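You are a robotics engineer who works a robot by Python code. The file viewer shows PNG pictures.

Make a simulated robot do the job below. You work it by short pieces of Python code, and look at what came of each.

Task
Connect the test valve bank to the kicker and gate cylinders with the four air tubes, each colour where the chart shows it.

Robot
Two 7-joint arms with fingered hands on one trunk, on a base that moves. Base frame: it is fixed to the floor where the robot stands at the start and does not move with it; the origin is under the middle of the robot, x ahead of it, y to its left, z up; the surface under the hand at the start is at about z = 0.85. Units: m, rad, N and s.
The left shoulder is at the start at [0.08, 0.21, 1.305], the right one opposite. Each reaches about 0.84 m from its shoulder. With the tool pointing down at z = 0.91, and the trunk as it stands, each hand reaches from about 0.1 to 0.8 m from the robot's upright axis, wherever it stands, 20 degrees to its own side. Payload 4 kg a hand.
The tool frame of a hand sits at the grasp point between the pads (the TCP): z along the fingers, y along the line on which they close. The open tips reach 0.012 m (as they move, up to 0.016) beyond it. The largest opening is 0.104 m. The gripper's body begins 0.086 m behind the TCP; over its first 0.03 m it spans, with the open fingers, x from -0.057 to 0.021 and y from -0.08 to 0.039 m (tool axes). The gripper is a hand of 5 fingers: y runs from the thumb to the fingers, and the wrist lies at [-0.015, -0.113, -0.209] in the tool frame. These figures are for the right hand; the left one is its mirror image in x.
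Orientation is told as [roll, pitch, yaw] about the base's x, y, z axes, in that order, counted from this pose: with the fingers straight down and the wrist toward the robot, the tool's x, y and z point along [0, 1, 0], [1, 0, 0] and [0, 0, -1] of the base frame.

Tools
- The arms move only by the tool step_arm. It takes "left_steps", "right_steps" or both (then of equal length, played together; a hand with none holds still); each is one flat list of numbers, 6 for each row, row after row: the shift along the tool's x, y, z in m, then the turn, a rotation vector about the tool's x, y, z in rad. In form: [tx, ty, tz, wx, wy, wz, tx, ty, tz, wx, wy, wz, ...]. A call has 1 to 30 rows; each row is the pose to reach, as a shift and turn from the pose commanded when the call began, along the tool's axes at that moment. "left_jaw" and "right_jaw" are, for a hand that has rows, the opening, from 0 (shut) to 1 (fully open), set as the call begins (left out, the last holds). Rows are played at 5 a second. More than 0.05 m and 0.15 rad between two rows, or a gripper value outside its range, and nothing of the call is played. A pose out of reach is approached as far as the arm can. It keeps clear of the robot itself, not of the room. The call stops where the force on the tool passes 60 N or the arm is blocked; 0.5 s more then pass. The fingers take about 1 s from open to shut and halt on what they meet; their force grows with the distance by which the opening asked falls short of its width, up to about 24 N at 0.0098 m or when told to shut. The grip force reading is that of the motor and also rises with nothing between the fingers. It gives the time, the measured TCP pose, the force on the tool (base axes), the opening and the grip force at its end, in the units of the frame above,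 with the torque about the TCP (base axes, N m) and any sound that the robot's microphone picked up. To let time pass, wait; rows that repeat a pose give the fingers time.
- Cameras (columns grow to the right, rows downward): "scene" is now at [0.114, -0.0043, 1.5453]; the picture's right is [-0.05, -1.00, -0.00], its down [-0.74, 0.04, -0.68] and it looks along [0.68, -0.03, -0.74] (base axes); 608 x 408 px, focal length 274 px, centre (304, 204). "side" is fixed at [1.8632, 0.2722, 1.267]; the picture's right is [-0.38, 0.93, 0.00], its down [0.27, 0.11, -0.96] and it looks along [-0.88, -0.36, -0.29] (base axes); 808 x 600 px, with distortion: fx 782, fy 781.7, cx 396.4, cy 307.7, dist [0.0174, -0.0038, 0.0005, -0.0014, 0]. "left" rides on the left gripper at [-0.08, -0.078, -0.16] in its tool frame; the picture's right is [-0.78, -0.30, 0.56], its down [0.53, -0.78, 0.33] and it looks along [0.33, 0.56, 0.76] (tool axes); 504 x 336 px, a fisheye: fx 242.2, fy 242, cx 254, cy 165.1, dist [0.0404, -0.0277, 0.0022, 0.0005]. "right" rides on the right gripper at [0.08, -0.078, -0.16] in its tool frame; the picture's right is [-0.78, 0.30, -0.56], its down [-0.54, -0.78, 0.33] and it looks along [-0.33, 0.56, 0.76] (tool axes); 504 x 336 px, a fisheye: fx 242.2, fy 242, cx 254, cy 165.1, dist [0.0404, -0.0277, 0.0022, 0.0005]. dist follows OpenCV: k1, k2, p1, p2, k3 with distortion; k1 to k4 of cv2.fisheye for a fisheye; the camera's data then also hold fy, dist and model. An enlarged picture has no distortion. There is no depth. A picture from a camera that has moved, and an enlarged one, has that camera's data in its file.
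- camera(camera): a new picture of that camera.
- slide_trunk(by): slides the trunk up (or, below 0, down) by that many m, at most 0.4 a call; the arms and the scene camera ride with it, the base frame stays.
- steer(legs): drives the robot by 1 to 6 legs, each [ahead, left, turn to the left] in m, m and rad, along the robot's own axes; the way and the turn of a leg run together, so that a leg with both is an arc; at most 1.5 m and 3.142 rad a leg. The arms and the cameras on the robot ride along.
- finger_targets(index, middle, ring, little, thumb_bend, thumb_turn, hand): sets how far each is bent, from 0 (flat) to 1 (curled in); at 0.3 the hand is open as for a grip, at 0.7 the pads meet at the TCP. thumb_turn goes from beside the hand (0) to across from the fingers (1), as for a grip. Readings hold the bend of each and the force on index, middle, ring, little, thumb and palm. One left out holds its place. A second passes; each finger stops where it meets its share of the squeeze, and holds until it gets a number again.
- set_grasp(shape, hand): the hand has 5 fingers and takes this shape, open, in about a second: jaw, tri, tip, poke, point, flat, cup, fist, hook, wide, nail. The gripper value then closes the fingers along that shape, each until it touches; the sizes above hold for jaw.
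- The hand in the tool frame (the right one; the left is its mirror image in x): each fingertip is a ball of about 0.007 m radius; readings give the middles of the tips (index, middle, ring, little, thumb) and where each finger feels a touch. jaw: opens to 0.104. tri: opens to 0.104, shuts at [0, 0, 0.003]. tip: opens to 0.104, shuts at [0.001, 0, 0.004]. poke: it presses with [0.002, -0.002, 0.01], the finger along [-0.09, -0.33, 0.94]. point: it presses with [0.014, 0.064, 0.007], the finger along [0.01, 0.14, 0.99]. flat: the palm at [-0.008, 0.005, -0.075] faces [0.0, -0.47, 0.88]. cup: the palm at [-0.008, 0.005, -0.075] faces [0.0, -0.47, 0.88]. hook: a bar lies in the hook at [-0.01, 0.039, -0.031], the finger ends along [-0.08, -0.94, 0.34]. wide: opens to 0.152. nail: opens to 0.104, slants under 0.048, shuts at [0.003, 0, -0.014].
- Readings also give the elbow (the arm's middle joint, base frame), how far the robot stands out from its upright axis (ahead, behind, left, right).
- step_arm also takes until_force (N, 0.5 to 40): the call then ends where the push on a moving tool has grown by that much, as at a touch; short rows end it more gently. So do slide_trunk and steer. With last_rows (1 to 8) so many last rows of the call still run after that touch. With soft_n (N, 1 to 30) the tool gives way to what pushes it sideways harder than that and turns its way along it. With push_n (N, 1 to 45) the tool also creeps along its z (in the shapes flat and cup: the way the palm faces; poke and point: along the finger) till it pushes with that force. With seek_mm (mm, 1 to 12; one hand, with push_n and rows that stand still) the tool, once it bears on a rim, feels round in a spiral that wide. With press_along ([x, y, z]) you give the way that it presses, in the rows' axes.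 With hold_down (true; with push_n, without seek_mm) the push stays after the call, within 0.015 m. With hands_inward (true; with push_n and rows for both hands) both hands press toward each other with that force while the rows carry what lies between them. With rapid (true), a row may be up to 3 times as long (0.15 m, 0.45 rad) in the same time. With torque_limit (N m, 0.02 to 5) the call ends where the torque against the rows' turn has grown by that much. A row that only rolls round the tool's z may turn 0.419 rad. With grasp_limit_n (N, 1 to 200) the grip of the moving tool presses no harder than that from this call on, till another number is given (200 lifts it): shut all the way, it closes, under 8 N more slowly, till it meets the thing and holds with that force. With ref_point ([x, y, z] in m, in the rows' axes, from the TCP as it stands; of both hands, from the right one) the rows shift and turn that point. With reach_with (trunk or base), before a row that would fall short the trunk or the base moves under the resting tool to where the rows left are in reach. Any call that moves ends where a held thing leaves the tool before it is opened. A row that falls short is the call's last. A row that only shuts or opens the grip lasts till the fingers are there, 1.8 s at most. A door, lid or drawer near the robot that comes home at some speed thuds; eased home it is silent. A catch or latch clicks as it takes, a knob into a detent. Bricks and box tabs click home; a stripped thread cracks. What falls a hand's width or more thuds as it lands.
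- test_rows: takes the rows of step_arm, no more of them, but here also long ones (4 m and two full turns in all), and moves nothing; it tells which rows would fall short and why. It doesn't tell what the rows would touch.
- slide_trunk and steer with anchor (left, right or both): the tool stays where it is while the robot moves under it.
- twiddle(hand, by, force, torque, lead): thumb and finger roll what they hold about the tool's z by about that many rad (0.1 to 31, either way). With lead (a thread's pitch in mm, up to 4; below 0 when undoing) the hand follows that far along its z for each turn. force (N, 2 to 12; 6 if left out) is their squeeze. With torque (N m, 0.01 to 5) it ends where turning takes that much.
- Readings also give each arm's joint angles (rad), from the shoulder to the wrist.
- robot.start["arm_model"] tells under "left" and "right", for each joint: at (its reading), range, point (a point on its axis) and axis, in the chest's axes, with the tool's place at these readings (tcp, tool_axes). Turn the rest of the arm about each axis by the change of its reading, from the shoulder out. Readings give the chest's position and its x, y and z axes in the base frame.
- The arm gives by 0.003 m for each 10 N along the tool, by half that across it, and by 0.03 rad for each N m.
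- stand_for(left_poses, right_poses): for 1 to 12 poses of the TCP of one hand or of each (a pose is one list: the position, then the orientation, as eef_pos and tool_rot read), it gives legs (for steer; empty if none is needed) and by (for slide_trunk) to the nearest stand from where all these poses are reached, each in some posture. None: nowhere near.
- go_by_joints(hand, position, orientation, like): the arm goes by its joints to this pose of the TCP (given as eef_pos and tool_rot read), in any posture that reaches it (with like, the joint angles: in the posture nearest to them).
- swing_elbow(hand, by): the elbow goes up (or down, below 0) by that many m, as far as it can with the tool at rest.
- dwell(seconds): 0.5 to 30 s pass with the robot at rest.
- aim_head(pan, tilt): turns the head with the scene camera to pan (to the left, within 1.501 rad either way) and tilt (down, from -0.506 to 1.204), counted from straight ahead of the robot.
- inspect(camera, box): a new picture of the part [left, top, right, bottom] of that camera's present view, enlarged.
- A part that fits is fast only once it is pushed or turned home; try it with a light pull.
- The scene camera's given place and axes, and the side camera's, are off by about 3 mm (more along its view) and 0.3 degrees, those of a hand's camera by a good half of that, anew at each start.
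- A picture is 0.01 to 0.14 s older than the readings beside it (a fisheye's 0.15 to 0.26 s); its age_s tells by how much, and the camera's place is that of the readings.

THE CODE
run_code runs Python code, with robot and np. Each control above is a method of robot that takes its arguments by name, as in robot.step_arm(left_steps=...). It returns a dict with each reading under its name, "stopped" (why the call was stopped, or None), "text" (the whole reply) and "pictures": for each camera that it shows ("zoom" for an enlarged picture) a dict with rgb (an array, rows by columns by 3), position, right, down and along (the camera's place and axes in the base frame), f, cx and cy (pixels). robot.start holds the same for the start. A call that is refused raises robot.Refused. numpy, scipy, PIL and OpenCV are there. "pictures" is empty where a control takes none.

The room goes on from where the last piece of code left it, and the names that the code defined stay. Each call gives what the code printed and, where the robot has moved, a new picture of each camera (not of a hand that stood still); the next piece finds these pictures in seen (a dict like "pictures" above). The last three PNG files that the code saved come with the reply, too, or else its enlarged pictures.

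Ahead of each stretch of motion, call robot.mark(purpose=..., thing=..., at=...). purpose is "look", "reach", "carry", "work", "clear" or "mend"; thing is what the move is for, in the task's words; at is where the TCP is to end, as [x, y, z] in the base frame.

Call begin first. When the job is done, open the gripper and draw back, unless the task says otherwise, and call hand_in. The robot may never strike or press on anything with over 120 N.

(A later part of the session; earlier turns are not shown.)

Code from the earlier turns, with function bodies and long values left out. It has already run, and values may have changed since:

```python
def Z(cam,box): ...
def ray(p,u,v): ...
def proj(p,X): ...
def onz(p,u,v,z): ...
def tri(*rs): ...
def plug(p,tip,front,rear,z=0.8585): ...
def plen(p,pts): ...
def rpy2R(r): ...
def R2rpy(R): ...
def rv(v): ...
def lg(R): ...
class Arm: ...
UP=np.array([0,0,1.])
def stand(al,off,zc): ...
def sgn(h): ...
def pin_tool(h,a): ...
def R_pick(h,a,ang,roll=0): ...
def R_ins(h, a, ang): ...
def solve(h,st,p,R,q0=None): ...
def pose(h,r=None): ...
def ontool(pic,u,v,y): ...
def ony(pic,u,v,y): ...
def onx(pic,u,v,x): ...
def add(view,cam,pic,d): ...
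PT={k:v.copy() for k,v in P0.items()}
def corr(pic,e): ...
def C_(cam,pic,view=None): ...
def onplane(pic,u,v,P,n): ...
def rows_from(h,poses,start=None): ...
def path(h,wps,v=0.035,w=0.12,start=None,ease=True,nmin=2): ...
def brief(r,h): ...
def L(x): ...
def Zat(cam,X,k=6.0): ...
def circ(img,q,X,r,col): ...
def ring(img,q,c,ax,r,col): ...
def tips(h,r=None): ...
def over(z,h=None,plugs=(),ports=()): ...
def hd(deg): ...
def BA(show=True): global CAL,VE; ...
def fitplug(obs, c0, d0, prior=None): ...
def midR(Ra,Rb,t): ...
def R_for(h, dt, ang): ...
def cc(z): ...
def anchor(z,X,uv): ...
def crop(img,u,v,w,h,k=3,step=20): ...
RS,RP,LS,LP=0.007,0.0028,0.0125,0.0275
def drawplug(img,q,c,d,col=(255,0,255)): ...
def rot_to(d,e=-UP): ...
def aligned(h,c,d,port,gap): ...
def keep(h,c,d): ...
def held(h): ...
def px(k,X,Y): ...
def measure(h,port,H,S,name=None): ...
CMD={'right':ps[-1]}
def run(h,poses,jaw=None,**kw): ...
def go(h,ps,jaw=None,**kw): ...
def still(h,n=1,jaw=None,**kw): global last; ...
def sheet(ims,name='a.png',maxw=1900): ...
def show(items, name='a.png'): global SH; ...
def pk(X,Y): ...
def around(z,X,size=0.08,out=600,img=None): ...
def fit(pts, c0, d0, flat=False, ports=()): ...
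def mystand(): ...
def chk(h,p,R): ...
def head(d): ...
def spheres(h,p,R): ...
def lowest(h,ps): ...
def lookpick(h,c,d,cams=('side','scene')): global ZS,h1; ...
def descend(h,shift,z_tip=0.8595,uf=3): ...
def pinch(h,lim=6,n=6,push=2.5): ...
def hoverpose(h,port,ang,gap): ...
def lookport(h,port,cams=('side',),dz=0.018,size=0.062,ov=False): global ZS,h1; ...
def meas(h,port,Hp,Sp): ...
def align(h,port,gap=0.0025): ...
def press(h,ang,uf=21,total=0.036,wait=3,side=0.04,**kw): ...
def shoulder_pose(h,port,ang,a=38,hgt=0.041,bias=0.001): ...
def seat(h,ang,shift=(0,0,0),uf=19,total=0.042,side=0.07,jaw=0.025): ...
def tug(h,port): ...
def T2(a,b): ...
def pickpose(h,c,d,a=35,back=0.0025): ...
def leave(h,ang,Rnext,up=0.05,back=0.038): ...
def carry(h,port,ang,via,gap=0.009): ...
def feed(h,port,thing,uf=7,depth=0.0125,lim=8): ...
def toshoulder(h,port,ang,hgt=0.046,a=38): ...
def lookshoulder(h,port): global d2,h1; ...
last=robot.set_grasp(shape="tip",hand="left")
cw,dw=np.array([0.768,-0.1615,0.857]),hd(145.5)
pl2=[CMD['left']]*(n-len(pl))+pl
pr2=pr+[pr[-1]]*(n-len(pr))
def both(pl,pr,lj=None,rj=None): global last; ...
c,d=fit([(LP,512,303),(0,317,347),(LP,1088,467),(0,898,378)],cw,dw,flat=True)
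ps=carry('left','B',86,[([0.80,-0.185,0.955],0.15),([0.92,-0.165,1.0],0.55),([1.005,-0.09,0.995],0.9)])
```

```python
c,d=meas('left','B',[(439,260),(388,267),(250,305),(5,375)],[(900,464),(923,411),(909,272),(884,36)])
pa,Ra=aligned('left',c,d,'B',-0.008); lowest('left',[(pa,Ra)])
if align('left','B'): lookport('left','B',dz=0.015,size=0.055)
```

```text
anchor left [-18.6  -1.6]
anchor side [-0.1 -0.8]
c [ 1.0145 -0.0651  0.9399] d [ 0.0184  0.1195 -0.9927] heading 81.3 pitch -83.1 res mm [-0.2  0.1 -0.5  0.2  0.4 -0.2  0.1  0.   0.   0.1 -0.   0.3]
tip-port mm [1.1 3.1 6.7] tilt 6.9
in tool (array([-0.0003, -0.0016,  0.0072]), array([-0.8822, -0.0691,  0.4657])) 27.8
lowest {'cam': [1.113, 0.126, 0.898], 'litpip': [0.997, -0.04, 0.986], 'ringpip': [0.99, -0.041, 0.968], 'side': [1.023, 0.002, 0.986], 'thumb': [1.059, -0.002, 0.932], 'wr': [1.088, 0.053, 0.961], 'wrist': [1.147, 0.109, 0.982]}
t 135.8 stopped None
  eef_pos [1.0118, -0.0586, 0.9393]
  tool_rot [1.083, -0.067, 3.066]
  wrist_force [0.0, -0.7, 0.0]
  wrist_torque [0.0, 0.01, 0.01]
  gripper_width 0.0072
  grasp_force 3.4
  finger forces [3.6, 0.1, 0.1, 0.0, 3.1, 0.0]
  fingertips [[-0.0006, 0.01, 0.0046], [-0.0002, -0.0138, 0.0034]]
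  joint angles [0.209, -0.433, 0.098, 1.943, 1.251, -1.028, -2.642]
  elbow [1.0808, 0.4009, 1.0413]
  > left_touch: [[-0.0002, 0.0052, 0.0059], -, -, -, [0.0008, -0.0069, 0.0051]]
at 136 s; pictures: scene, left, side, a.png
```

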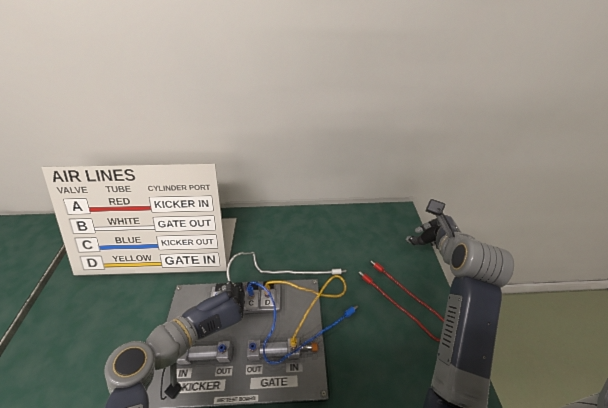

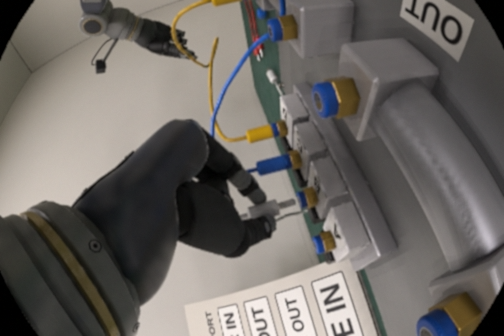

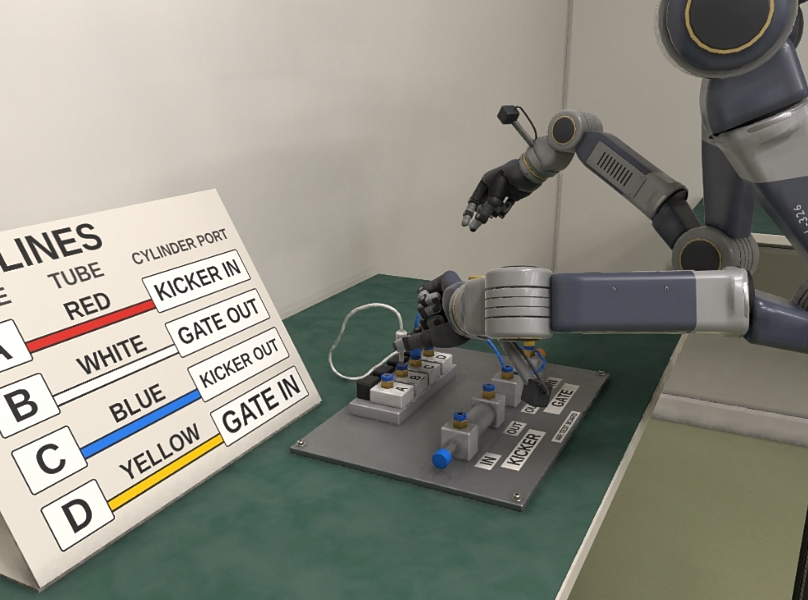

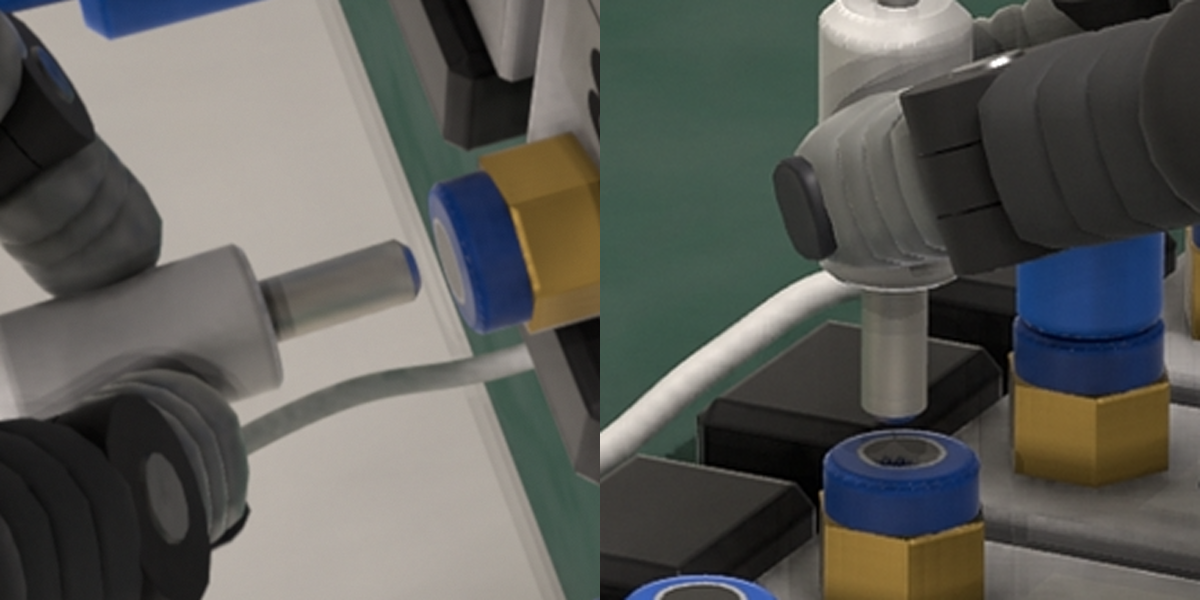

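```python
c,d=meas('left','B',[(449,262),(413,268),(263,315),None],[(901,452),(893,414),(895,268),None])
def feed(h,port,thing,uf=3.5,depth=0.008):
    c,d=held(h); CMD[h]=pose(h); pa,Ra=aligned(h,c,d,port,0.0)
    g0=(c+LP*d-PT[port])[2]
    gs=[max(0.001,g0-0.001),0.0005]+list(-np.linspace(0.002,depth,4))
    robot.mark(purpose="work",thing=thing,at=L(pa-0.005*UP))
    r=run(h,[(pa+g*UP,Ra) for g in gs],until_force=uf); print('depth',round(pa[2]-pose(h)[0][2],4)); return r
if np.linalg.norm((c+LP*d-PT['B'])[:2])<0.0025:
    feed('left','B','white air tube into valve port B'); lookport('left','B',dz=0.012,size=0.055)
```

```text
anchor left [-6.2  3. ]
anchor side [-0.2 -0.7]
c [ 1.0146 -0.0649  0.9363] d [-0.0693 -0.0504 -0.9963] heading -143.9 pitch -85.1 res mm [ 0.1 -0.1 -0.2  0.1 -0.1  0.1  0.1 -0. ]
tip-port mm [-1.3 -1.4  3. ] tilt 4.9
in tool (array([ 0.0004, -0.0034,  0.0067]), array([-0.856 , -0.0016,  0.517 ])) 31.1
t 137.8 stopped stopped in row 6 (left hand): the force on the tool changed by as much as was asked; the commanded pose now lies on the row's line, as far along as the tool got
  eef_pos [1.0112, -0.0593, 0.9318]
  tool_rot [1.03, -0.003, 3.062]
  wrist_force [0.1, 0.2, 1.1]
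  wrist_torque [0.01, 0.01, -0.02]
  gripper_width 0.0072
  grasp_force 3.4
  finger forces [3.1, 0.0, 0.0, 0.0, 3.1, 0.0]
  fingertips [[-0.0006, 0.01, 0.0046], [-0.0002, -0.0138, 0.0034]]
  joint angles [0.187, -0.417, 0.079, 1.965, 1.117, -1.023, -2.545]
  elbow [1.0896, 0.4003, 1.0363]
  > left_touch: [[-0.0003, 0.0055, 0.0066], -, -, -, [0.0007, -0.0075, 0.0042]]
depth 0.0048
at 138 s; pictures: scene, left, side, a.png
```

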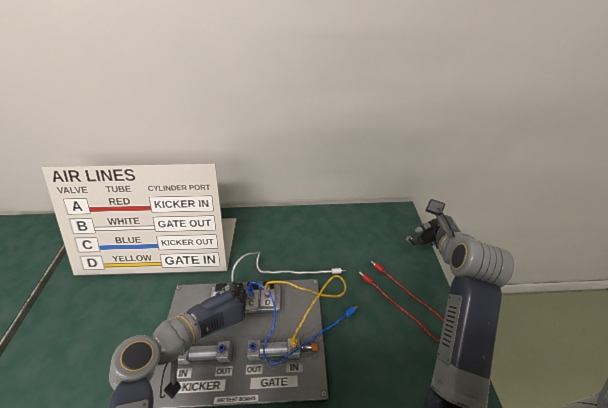

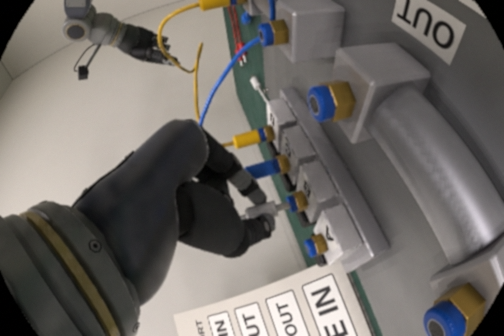

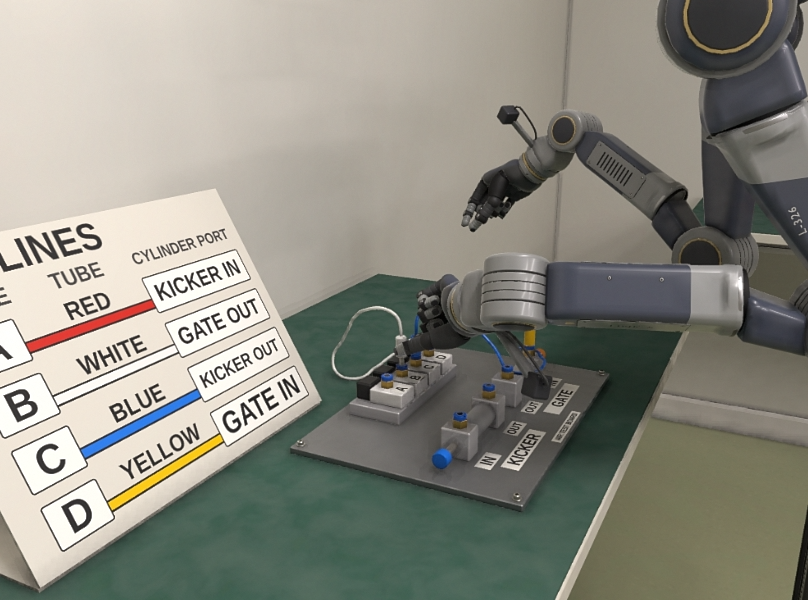

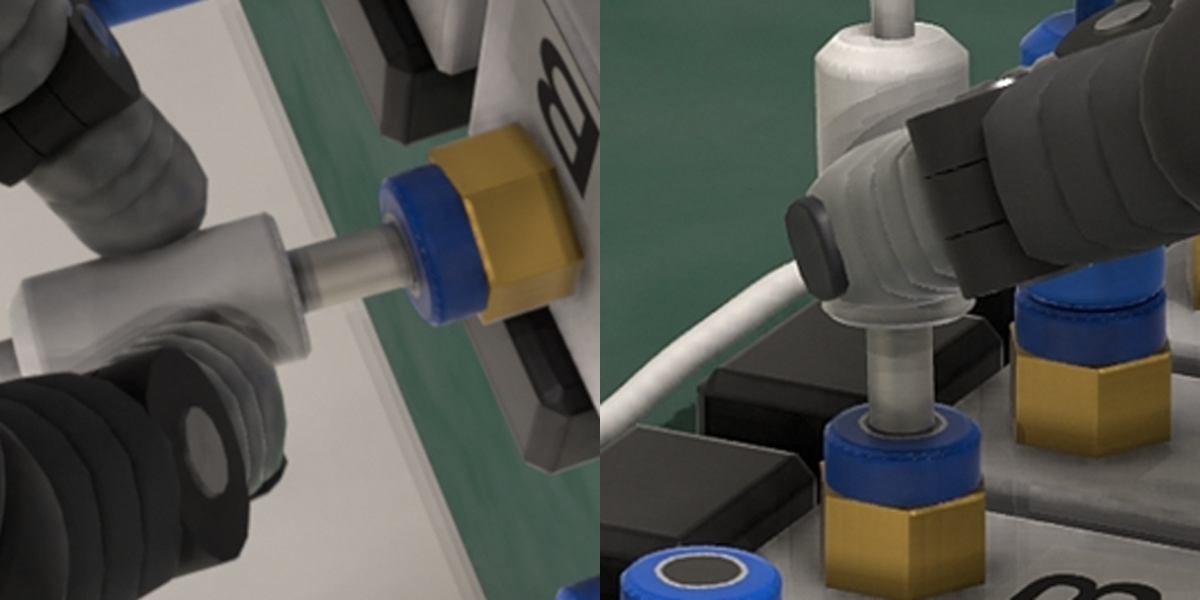

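```python
toshoulder('left','B',86,hgt=0.0465); lookshoulder('left','B')
```

```text
t 140.2 stopped None
  eef_pos [1.0148, -0.0626, 0.9549]
  tool_rot [0.911, -0.004, 3.07]
  wrist_force [0.0, -0.6, 0.3]
  wrist_torque [0.0, -0.01, -0.01]
  gripper_width 0.0198
  grasp_force 0.0
  finger forces [0.0, 0.0, 0.1, 0.0, 0.1, 0.0]
  fingertips [[0.0, 0.016, 0.0039], [-0.0003, -0.0168, 0.0029]]
  joint angles [0.176, -0.325, 0.091, 2.056, 0.955, -1.178, -2.258]
  elbow [1.0904, 0.3756, 1.0277]
mid-port [ 0.0011 -0.0003  0.0468]
at 140 s; pictures: scene, left, side, a.png
```

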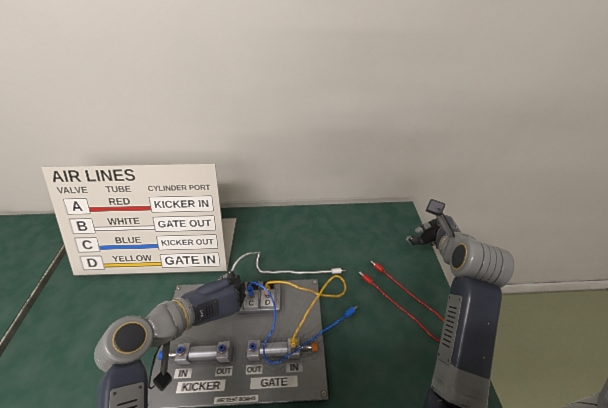

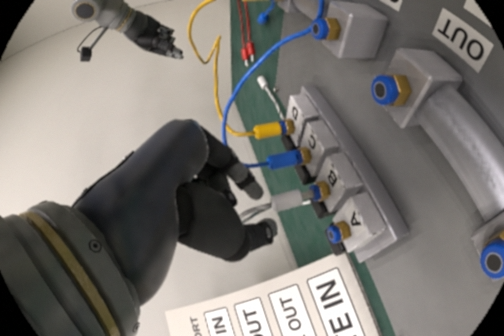

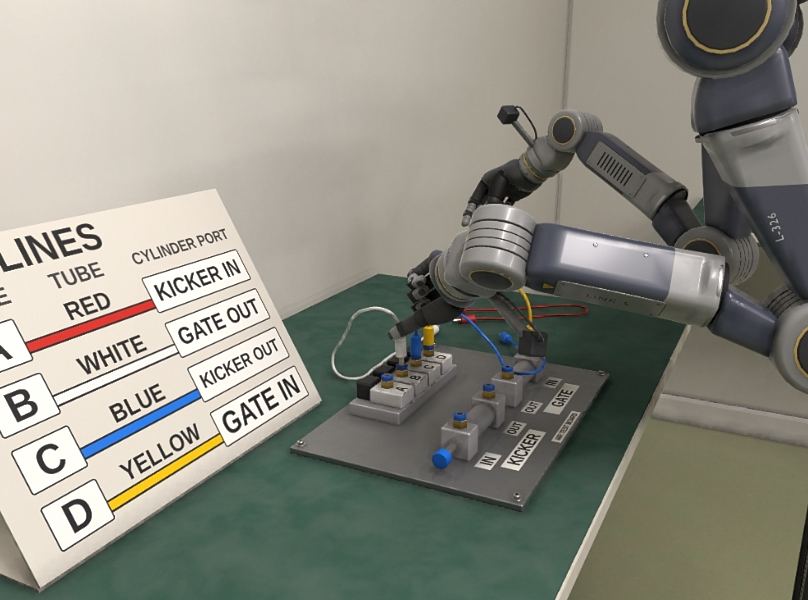

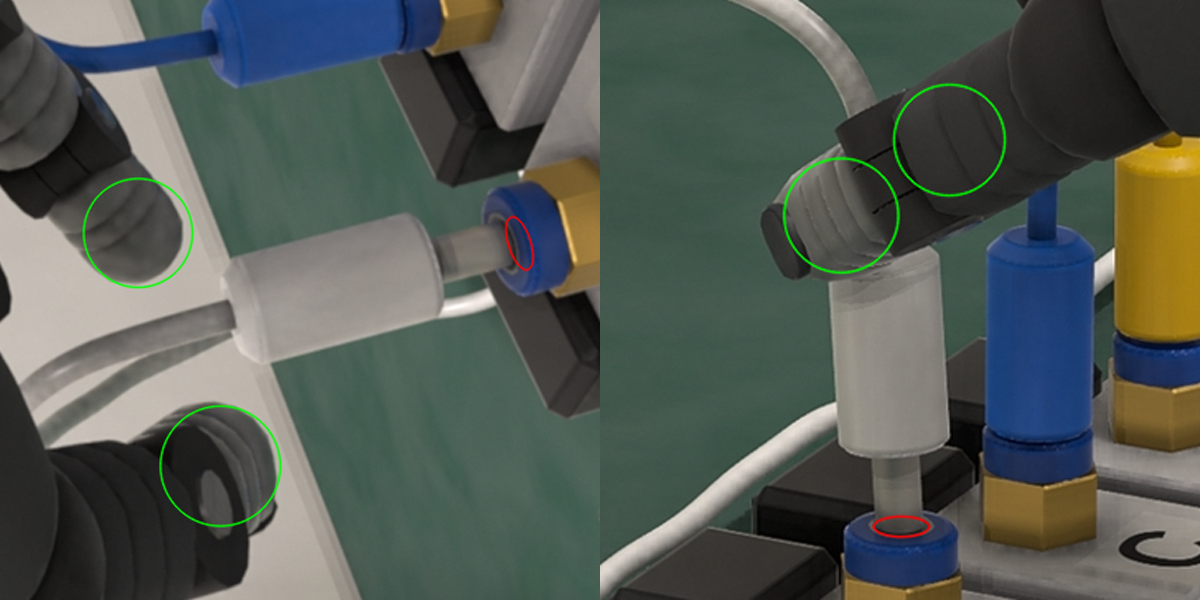

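```python
robot.mark(purpose="work",thing="white air tube into valve port B",at=L(PT['B']+0.03*UP))
r=seat('left',86,shift=0.0006*hd(176)+0.0004*hd(266),total=0.045)
T=tips('left'); print(T[0]-PT['B'],T[1]-PT['B'])
if r.get('heard')=='snap':
    robot.mark(purpose="work",thing="light pull on the white air tube",at=L(PT['B']+0.022*UP))
    tug('left','B')
lookport('left','B',dz=0.015,size=0.065)
s2=Zat('scene',np.array([0.80,-0.12,0.87]),k=4); r2=Zat('right',np.array([0.745,-0.125,0.857]),k=5)
sheet([s2,r2],'b.png')
```

```text
t 144.5 stopped None
  eef_pos [1.014, -0.0585, 0.9133]
  tool_rot [0.911, -0.002, 3.072]
  wrist_force [0.6, 4.3, 7.1]
  wrist_torque [0.01, 0.04, -0.01]
  gripper_width 0.006
  grasp_force 3.9
  finger forces [6.2, 0.1, 0.1, 0.0, 3.6, 0.1]
  fingertips [[-0.0006, 0.0074, 0.0027], [-0.0009, -0.0066, 0.002]]
  joint angles [0.171, -0.36, 0.087, 1.937, 1.011, -1.086, -2.391]
  elbow [1.0919, 0.3847, 1.0293]
  > left_touch: [[-0.0035, 0.0048, 0.0069], -, -, -, [-0.0016, -0.004, 0.0038]]
went 0.0416
[-0.0074  0.0051  0.0053] [0.0066 0.0049 0.0054]
at 145 s; pictures: scene, left, side, a.png, b.png
```

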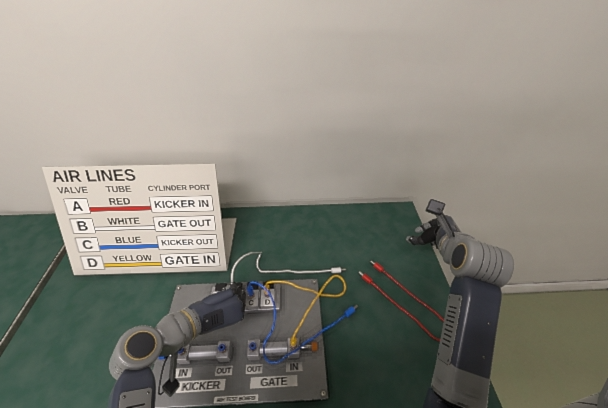

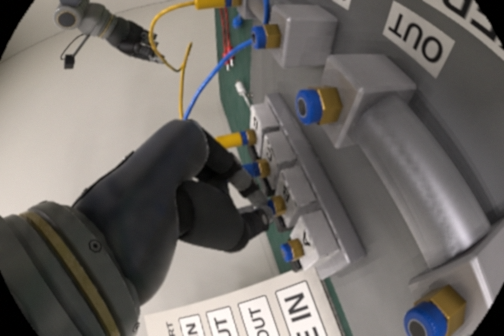

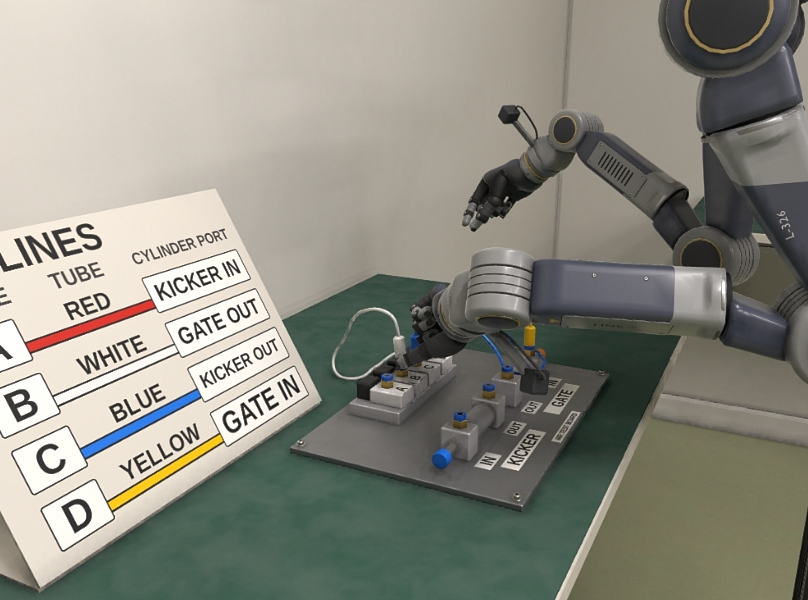

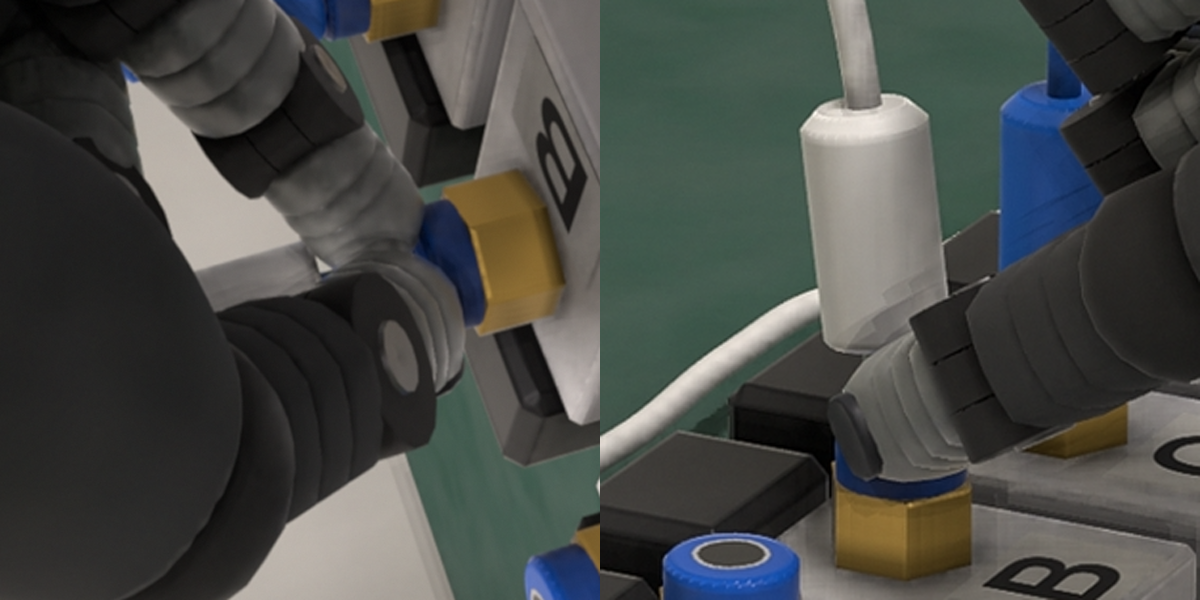

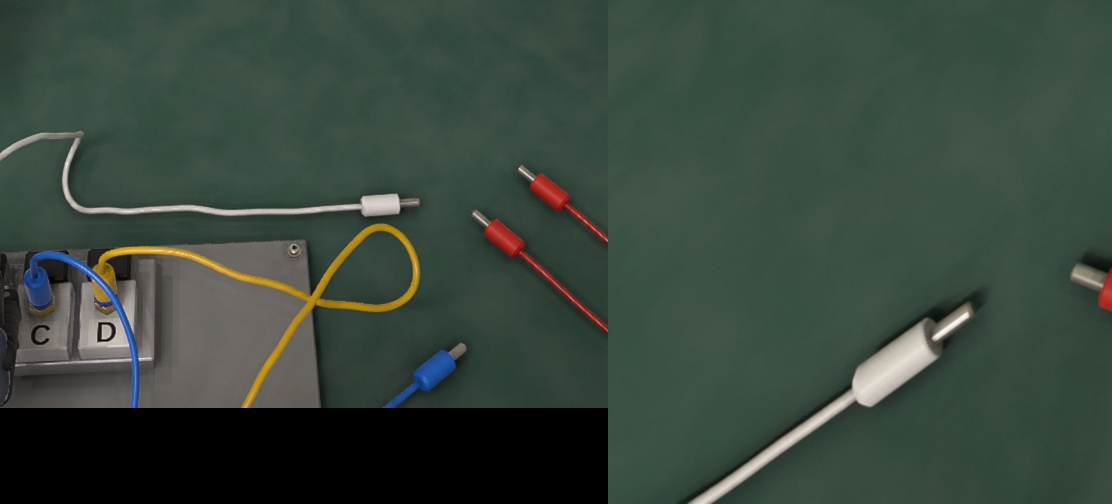

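```python
pm,Rm=pose('left'); b=hd(86)
pt,Rt=shoulder_pose('left','B',86,hgt=0.0455,bias=0.0005); pt=pt-0.0025*b
robot.mark(purpose="mend",thing="white air tube into valve port B",at=L(pt))
ps=[(pm+0.002*b,Rm),(pm+0.004*b,Rm),(pm+0.005*b+0.008*UP,Rm),(pm+0.003*b+0.022*UP,midR(Rm,Rt,0.5)),(pt+0.004*b-0.004*UP,Rt),(pt,Rt)]
run('left',ps,jaw=0.19); lookshoulder('left','B')
```

```text
t 146.5 stopped None
  eef_pos [1.0141, -0.0651, 0.9535]
  tool_rot [0.905, 0.007, 3.07]
  wrist_force [-0.6, -0.6, 0.4]
  wrist_torque [-0.01, 0.02, 0.02]
  gripper_width 0.0205
  grasp_force 0.1
  finger forces [0.0, 0.1, 0.0, 0.0, 0.1, 0.0]
  fingertips [[0.0, 0.0169, 0.0038], [-0.0004, -0.0179, 0.0029]]
  joint angles [0.159, -0.316, 0.089, 2.054, 0.932, -1.169, -2.239]
  elbow [1.0918, 0.3748, 1.0241]
mid-port [ 0.0005 -0.0028  0.0454]
at 147 s; pictures: scene, left, side, a.png
```

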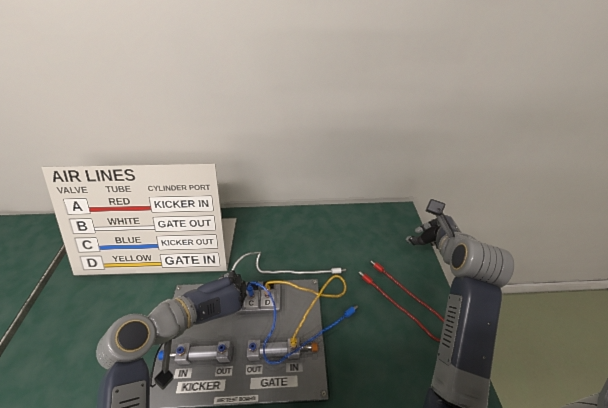

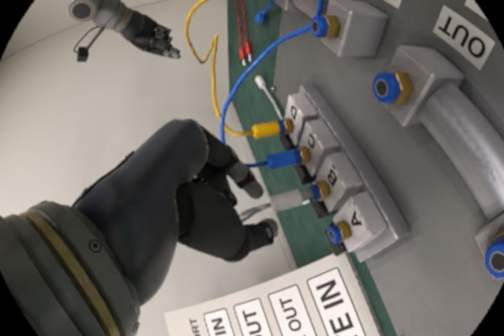

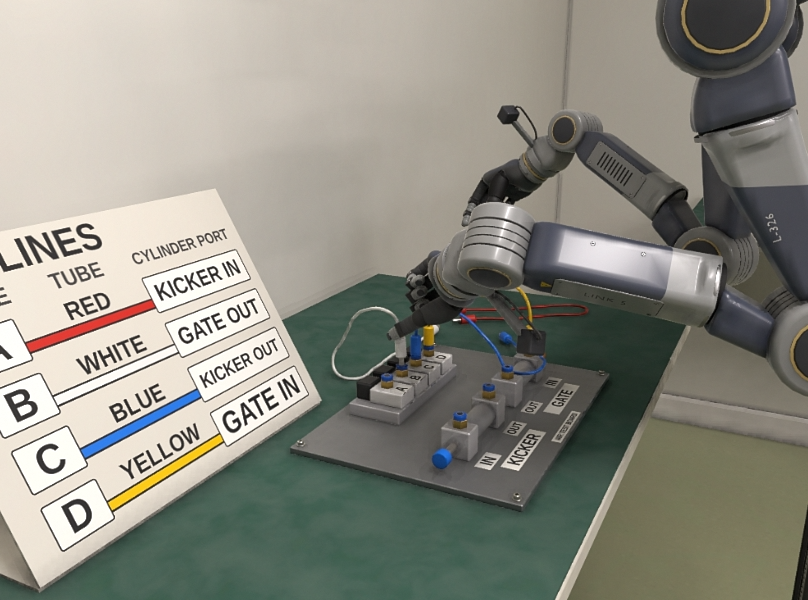

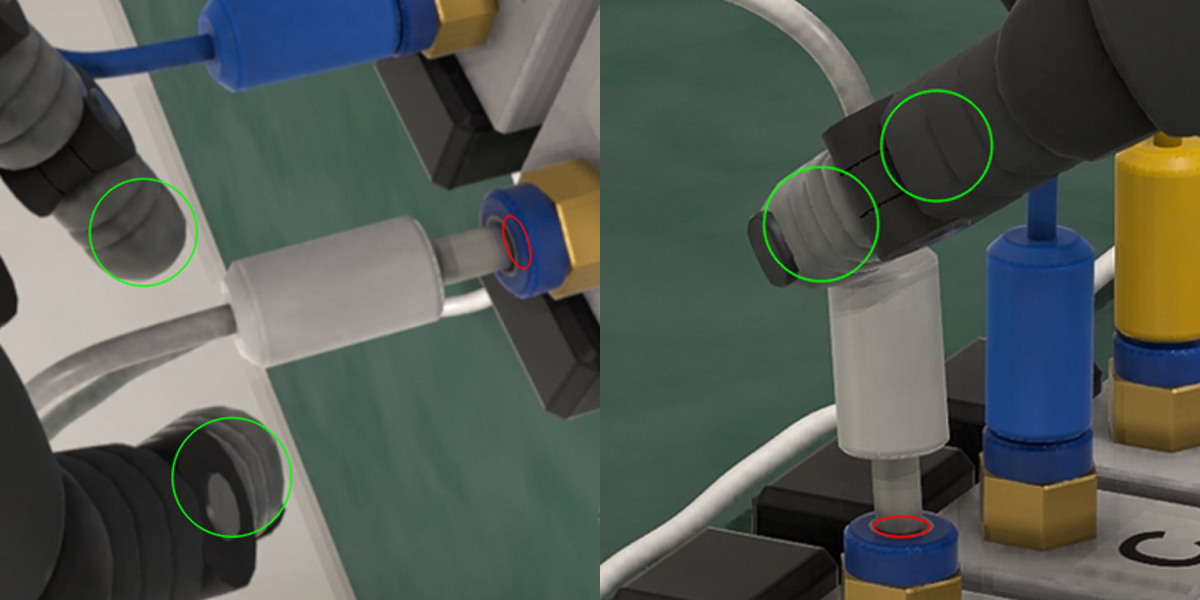

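```python
robot.mark(purpose="work",thing="white air tube into valve port B",at=L(PT['B']+0.03*UP))
p0,Rn=pose('left'); CMD['left']=(p0,Rn); sh=0.0005*hd(176)
run('left',[(p0+sh-g*UP,Rn) for g in(0.001,0.002,0.004,0.007,0.010,0.013)],jaw=0.035)
T=tips('left'); print(T[0]-PT['B'],T[1]-PT['B']); lookshoulder('left','B')
```

```text
t 148.2 stopped None
  eef_pos [1.0124, -0.0638, 0.9439]
  tool_rot [0.916, 0.006, 3.072]
  wrist_force [-0.5, 3.2, 9.0]
  wrist_torque [-0.01, 0.01, 0.01]
  gripper_width 0.0045
  grasp_force 2.4
  finger forces [7.6, 0.0, 0.1, 0.0, 2.9, 0.0]
  fingertips [[-0.0016, 0.0091, 0.0038], [0.0007, -0.0094, 0.002]]
  joint angles [0.159, -0.328, 0.089, 2.023, 0.953, -1.14, -2.279]
  elbow [1.0953, 0.3753, 1.0285]
  > left_touch: [[-0.0028, 0.0059, 0.0064], -, -, -, [-0.0025, -0.004, 0.0063]]
[-0.0107 -0.0003  0.0343] [ 0.0077 -0.0016  0.0374]
mid-port [-0.0015 -0.001   0.0359]
at 149 s; pictures: scene, left, side, a.png
```

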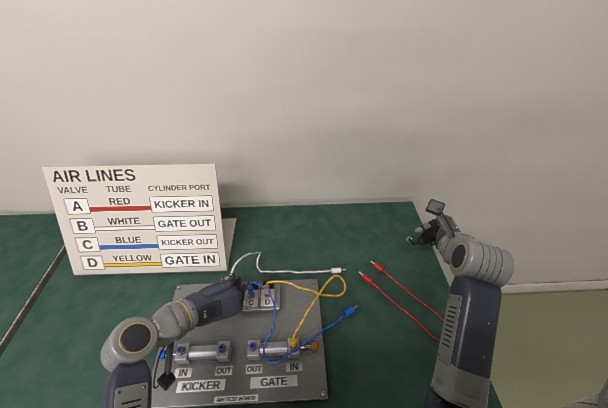

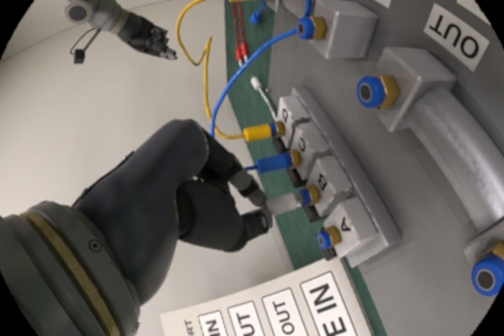

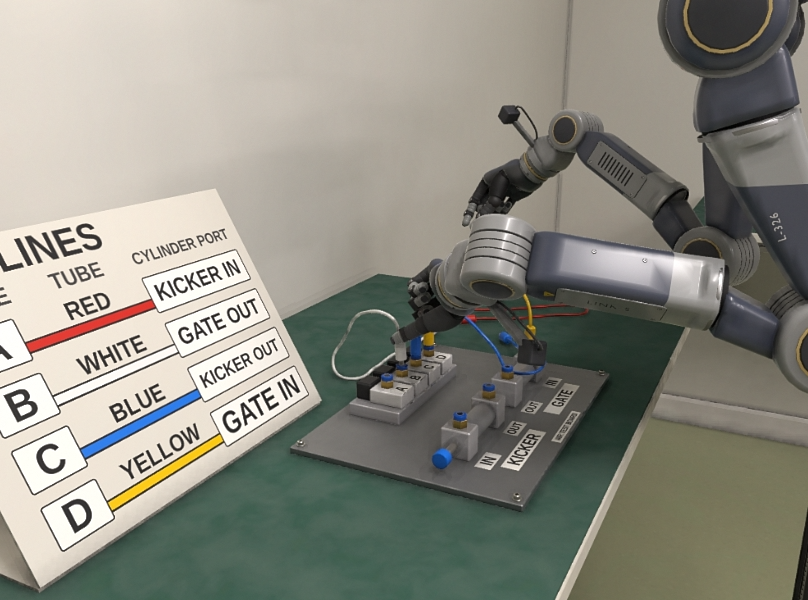

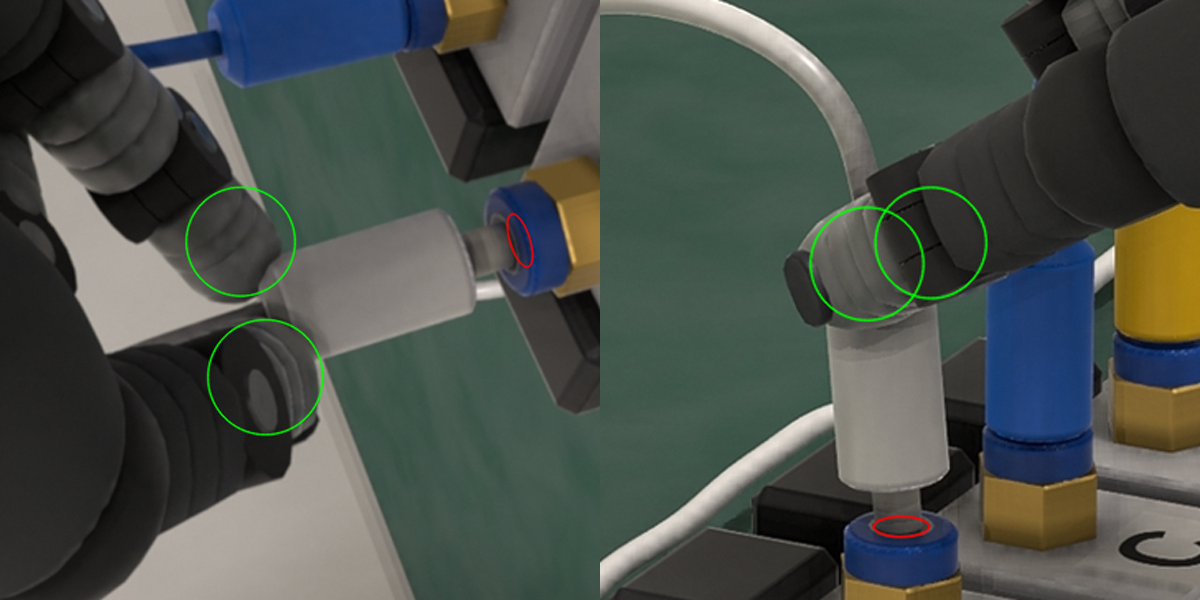

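```python
def seat2(h,shift,uf,total=0.024):
    pc,Rc=CMD[h]
    return run(h,[(pc-g*UP+np.array(shift)*min(1,g/0.008),Rc) for g in np.arange(0.003,total+1e-4,0.003)],until_force=uf)
r=seat2('left',0.001*hd(86)+0.0005*hd(-4),uf=10,total=0.021)
T=tips('left'); print(T[0]-PT['B'],T[1]-PT['B'])
if r.get('heard')=='snap':
    robot.mark(purpose="work",thing="light pull on the white air tube",at=L(PT['B']+0.022*UP))
    tug('left','B')
lookport('left','B',dz=0.015,size=0.065)
```

```text
t 153.9 stopped stopped in row 7 (left hand): the force on the tool changed by as much as was asked; the commanded pose now lies on the row's line, as far along as the tool got
  eef_pos [1.0142, -0.0615, 0.9323]
  tool_rot [0.912, 0.008, 3.071]
  wrist_force [-0.8, 2.6, -0.9]
  wrist_torque [0.04, -0.01, -0.03]
  gripper_width 0.001
  grasp_force 0.2
  finger forces [3.6, 0.0, 0.1, 0.1, 2.9, 0.0]
  fingertips [[0.0, 0.012, 0.0057], [0.0003, -0.0129, 0.0033]]
  joint angles [0.155, -0.346, 0.093, 1.997, 0.967, -1.114, -2.32]
  elbow [1.0932, 0.3795, 1.0297]
  > left_touch: [[-0.001, 0.0069, 0.006], -, -, -, [0.0009, -0.0063, 0.0054]]
[-0.012  -0.0003  0.0228] [ 0.013  -0.0003  0.0247]
at 154 s; pictures: scene, left, side, a.png
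```

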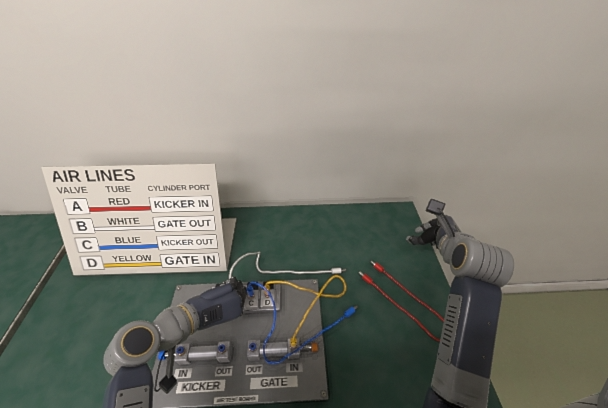

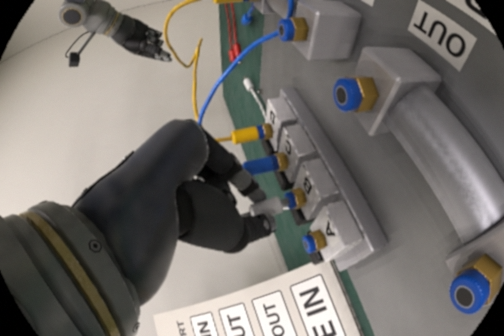

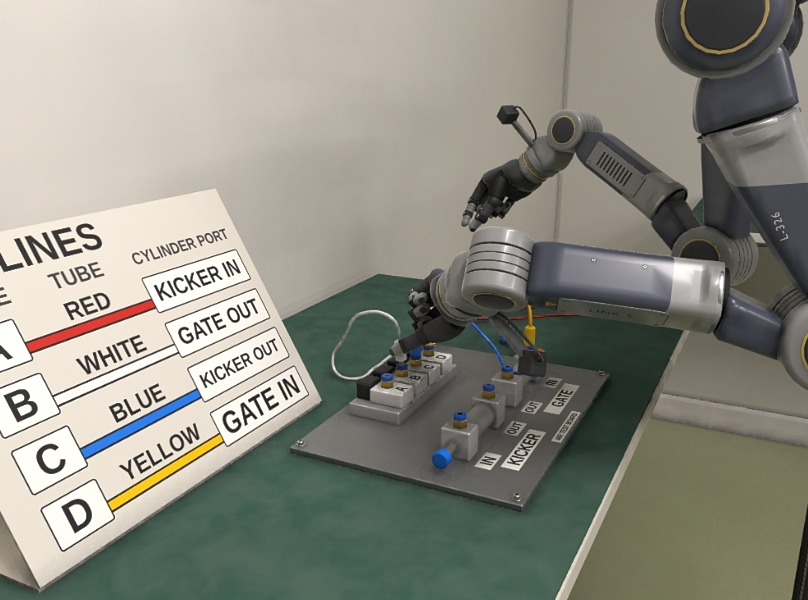

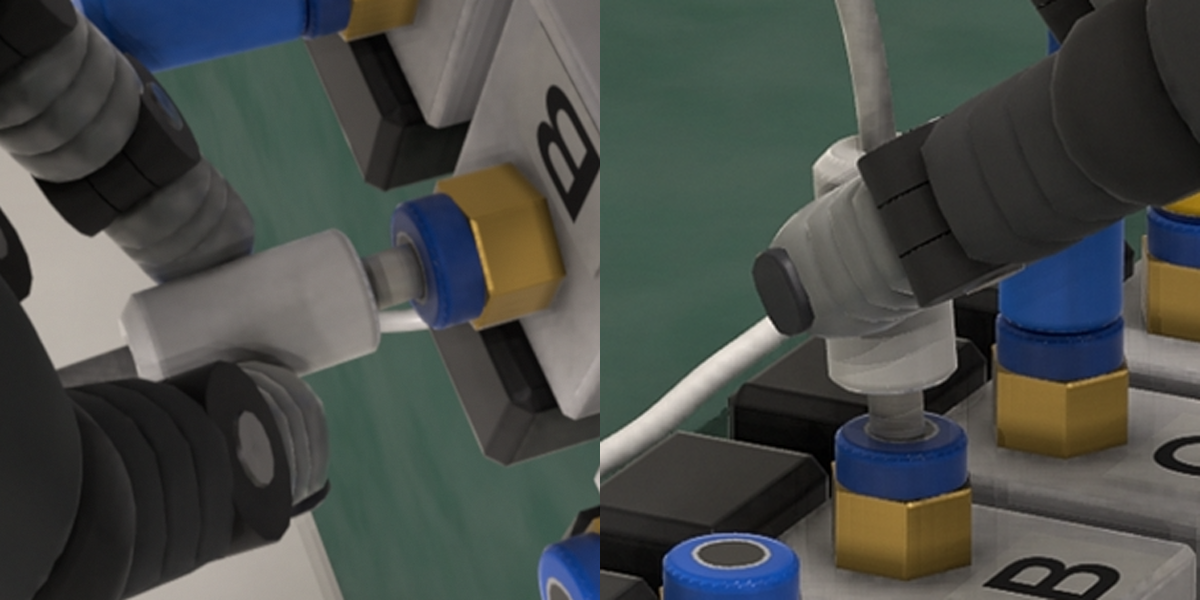

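```python
pm,Rm=pose('left'); CMD['left']=(pm,Rm)
pt,Rt=shoulder_pose('left','B',86,hgt=0.041,bias=0.001); pt=pt-0.001*b
robot.mark(purpose="mend",thing="white air tube into valve port B",at=L(pt))
ps=[(pm,Rm),(pm*0.7+pt*0.3,Rm),(pm*0.3+pt*0.7,Rt),(pt,Rt)]
run('left',ps,jaw=0.18,grasp_limit_n=200); lookshoulder('left','B')
```

```text
t 155.9 stopped None
  eef_pos [1.0134, -0.0656, 0.951]
  tool_rot [0.899, 0.002, 3.073]
  wrist_force [-0.2, -0.8, -0.2]
  wrist_torque [-0.01, -0.02, -0.02]
  gripper_width 0.0178
  grasp_force 0.2
  finger forces [0.1, 0.0, 0.0, 0.0, 0.0, 0.1]
  fingertips [[0.0001, 0.0171, 0.0048], [-0.0003, -0.017, 0.003]]
  joint angles [0.154, -0.312, 0.098, 2.044, 0.939, -1.171, -2.241]
  elbow [1.0943, 0.3707, 1.0246]
mid-port [-0.0008 -0.0037  0.0426]
at 156 s; pictures: scene, left, side, a.png
```

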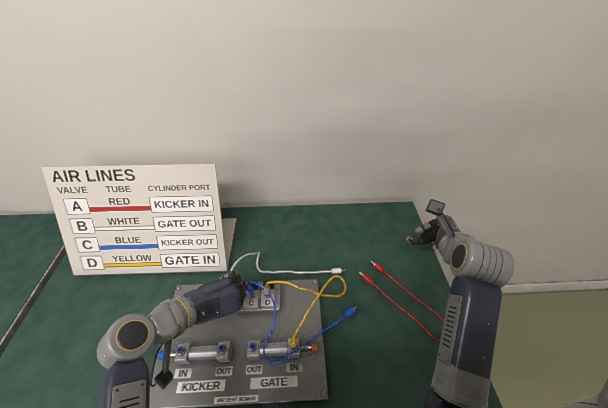

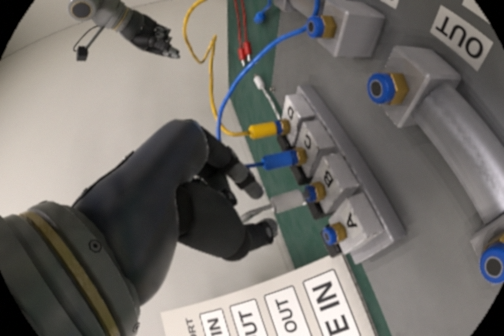

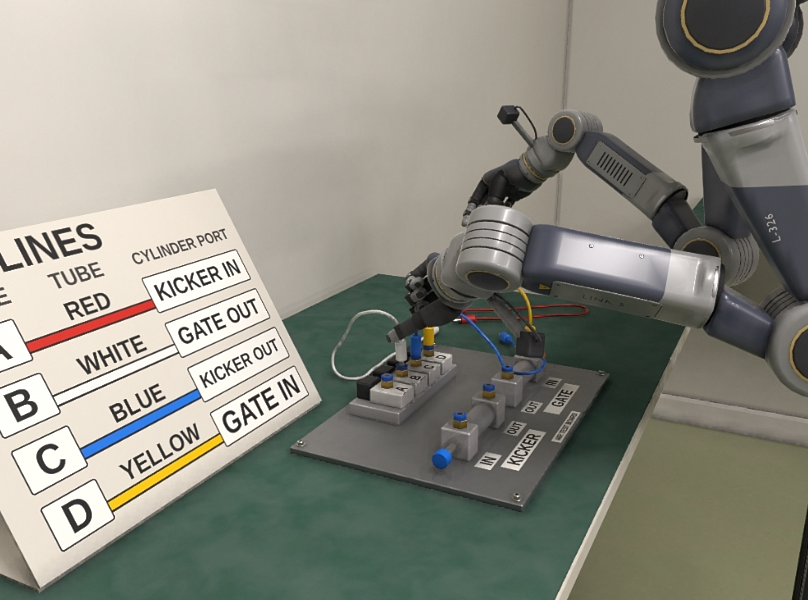

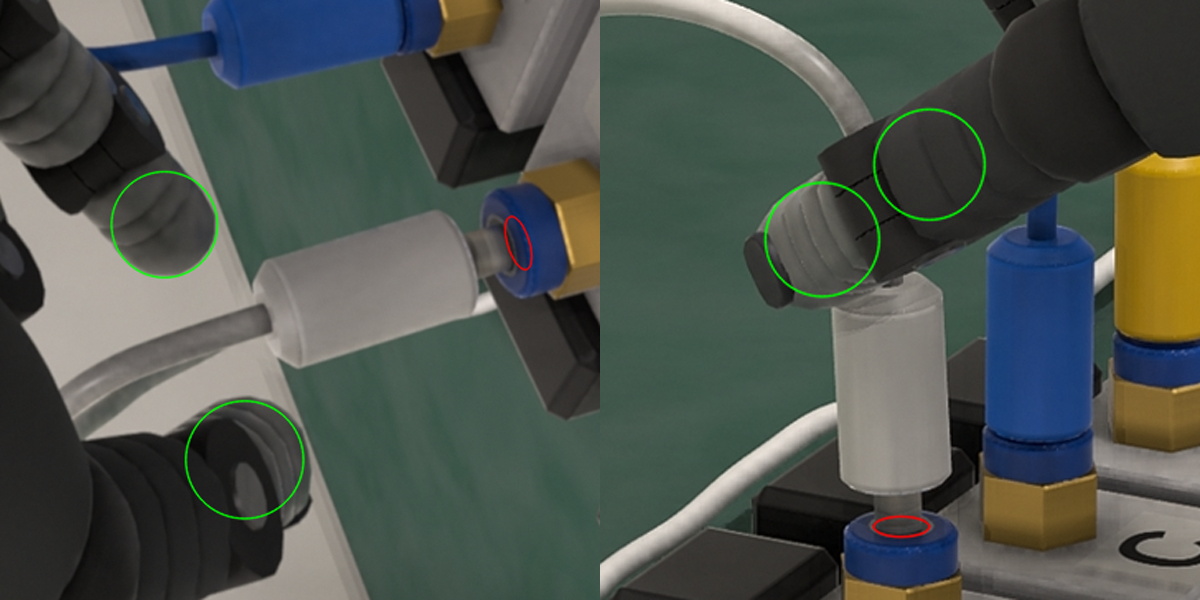

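```python
robot.mark(purpose="work",thing="white air tube into valve port B",at=L(PT['B']+0.03*UP))
r=seat('left',86,shift=0.0006*hd(-4),total=0.036,side=0.05,jaw=0.02)
T=tips('left'); print(T[0]-PT['B'],T[1]-PT['B'])
if r.get('heard')=='snap':
    robot.mark(purpose="work",thing="light pull on the white air tube",at=L(PT['B']+0.022*UP))
    tug('left','B')
lookport('left','B',dz=0.015,size=0.065)
```

```text
t 159.1 stopped stopped in row 11 (left hand): the force on the tool changed by as much as was asked; the commanded pose now lies on the row's line, as far along as the tool got
  eef_pos [1.0132, -0.0644, 0.9371]
  tool_rot [0.911, -0.008, 3.077]
  wrist_force [-1.9, 0.0, 2.8]
  wrist_torque [0.0, 0.05, -0.01]
  gripper_width 0.0019
  grasp_force 1.5
  finger forces [3.2, 0.0, 0.0, 0.0, 1.9, 0.0]
  fingertips [[-0.0011, 0.009, 0.0044], [0.0011, -0.01, 0.0031]]
  joint angles [0.152, -0.332, 0.099, 2.0, 0.977, -1.126, -2.297]
  elbow [1.0892, 0.3778, 1.03]
  > left_touch: [[-0.0044, 0.0061, 0.0073], -, -, -, [-0.0038, -0.0061, 0.0041]]
SOUND heard snap
went 0.0139
[-0.0099 -0.0017  0.0277] [ 0.0091 -0.0033  0.0301]
t 160.2 stopped None
  eef_pos [1.0169, -0.063, 0.9254]
  tool_rot [0.901, -0.01, 3.076]
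  wrist_force [0.9, 0.1, 0.0]
  wrist_torque [-0.02, -0.01, 0.01]
  gripper_width 0.0185
  grasp_force 0.0
  finger forces [0.0, 0.0, 0.0, 0.1, 0.0, 0.0]
  fingertips [[-0.0005, 0.0158, 0.0039], [0.0005, -0.017, 0.0035]]
  joint angles [0.154, -0.34, 0.106, 1.967, 0.993, -1.114, -2.334]
  elbow [1.0918, 0.3769, 1.0292]
t 162.2 stopped None
  eef_pos [1.0152, -0.0635, 0.9268]
  tool_rot [0.899, -0.009, 3.075]
  wrist_force [-0.7, 0.7, -7.1]
  wrist_torque [0.03, -0.01, 0.01]
  gripper_width 0.0093
  grasp_force 10.1
  finger forces [8.8, 0.0, 0.1, 0.1, 8.2, 0.0]
  fingertips [[-0.0025, 0.0134, 0.0045], [-0.0017, -0.0108, 0.0032]]
  joint angles [0.152, -0.339, 0.103, 1.976, 0.984, -1.117, -2.318]
  elbow [1.0914, 0.3795, 1.0295]
  > left_touch: [[-0.0018, 0.0078, 0.0045], -, -, -, [-0.0007, -0.0067, 0.0041]]
at 162 s; pictures: scene, left, side, a.png
```

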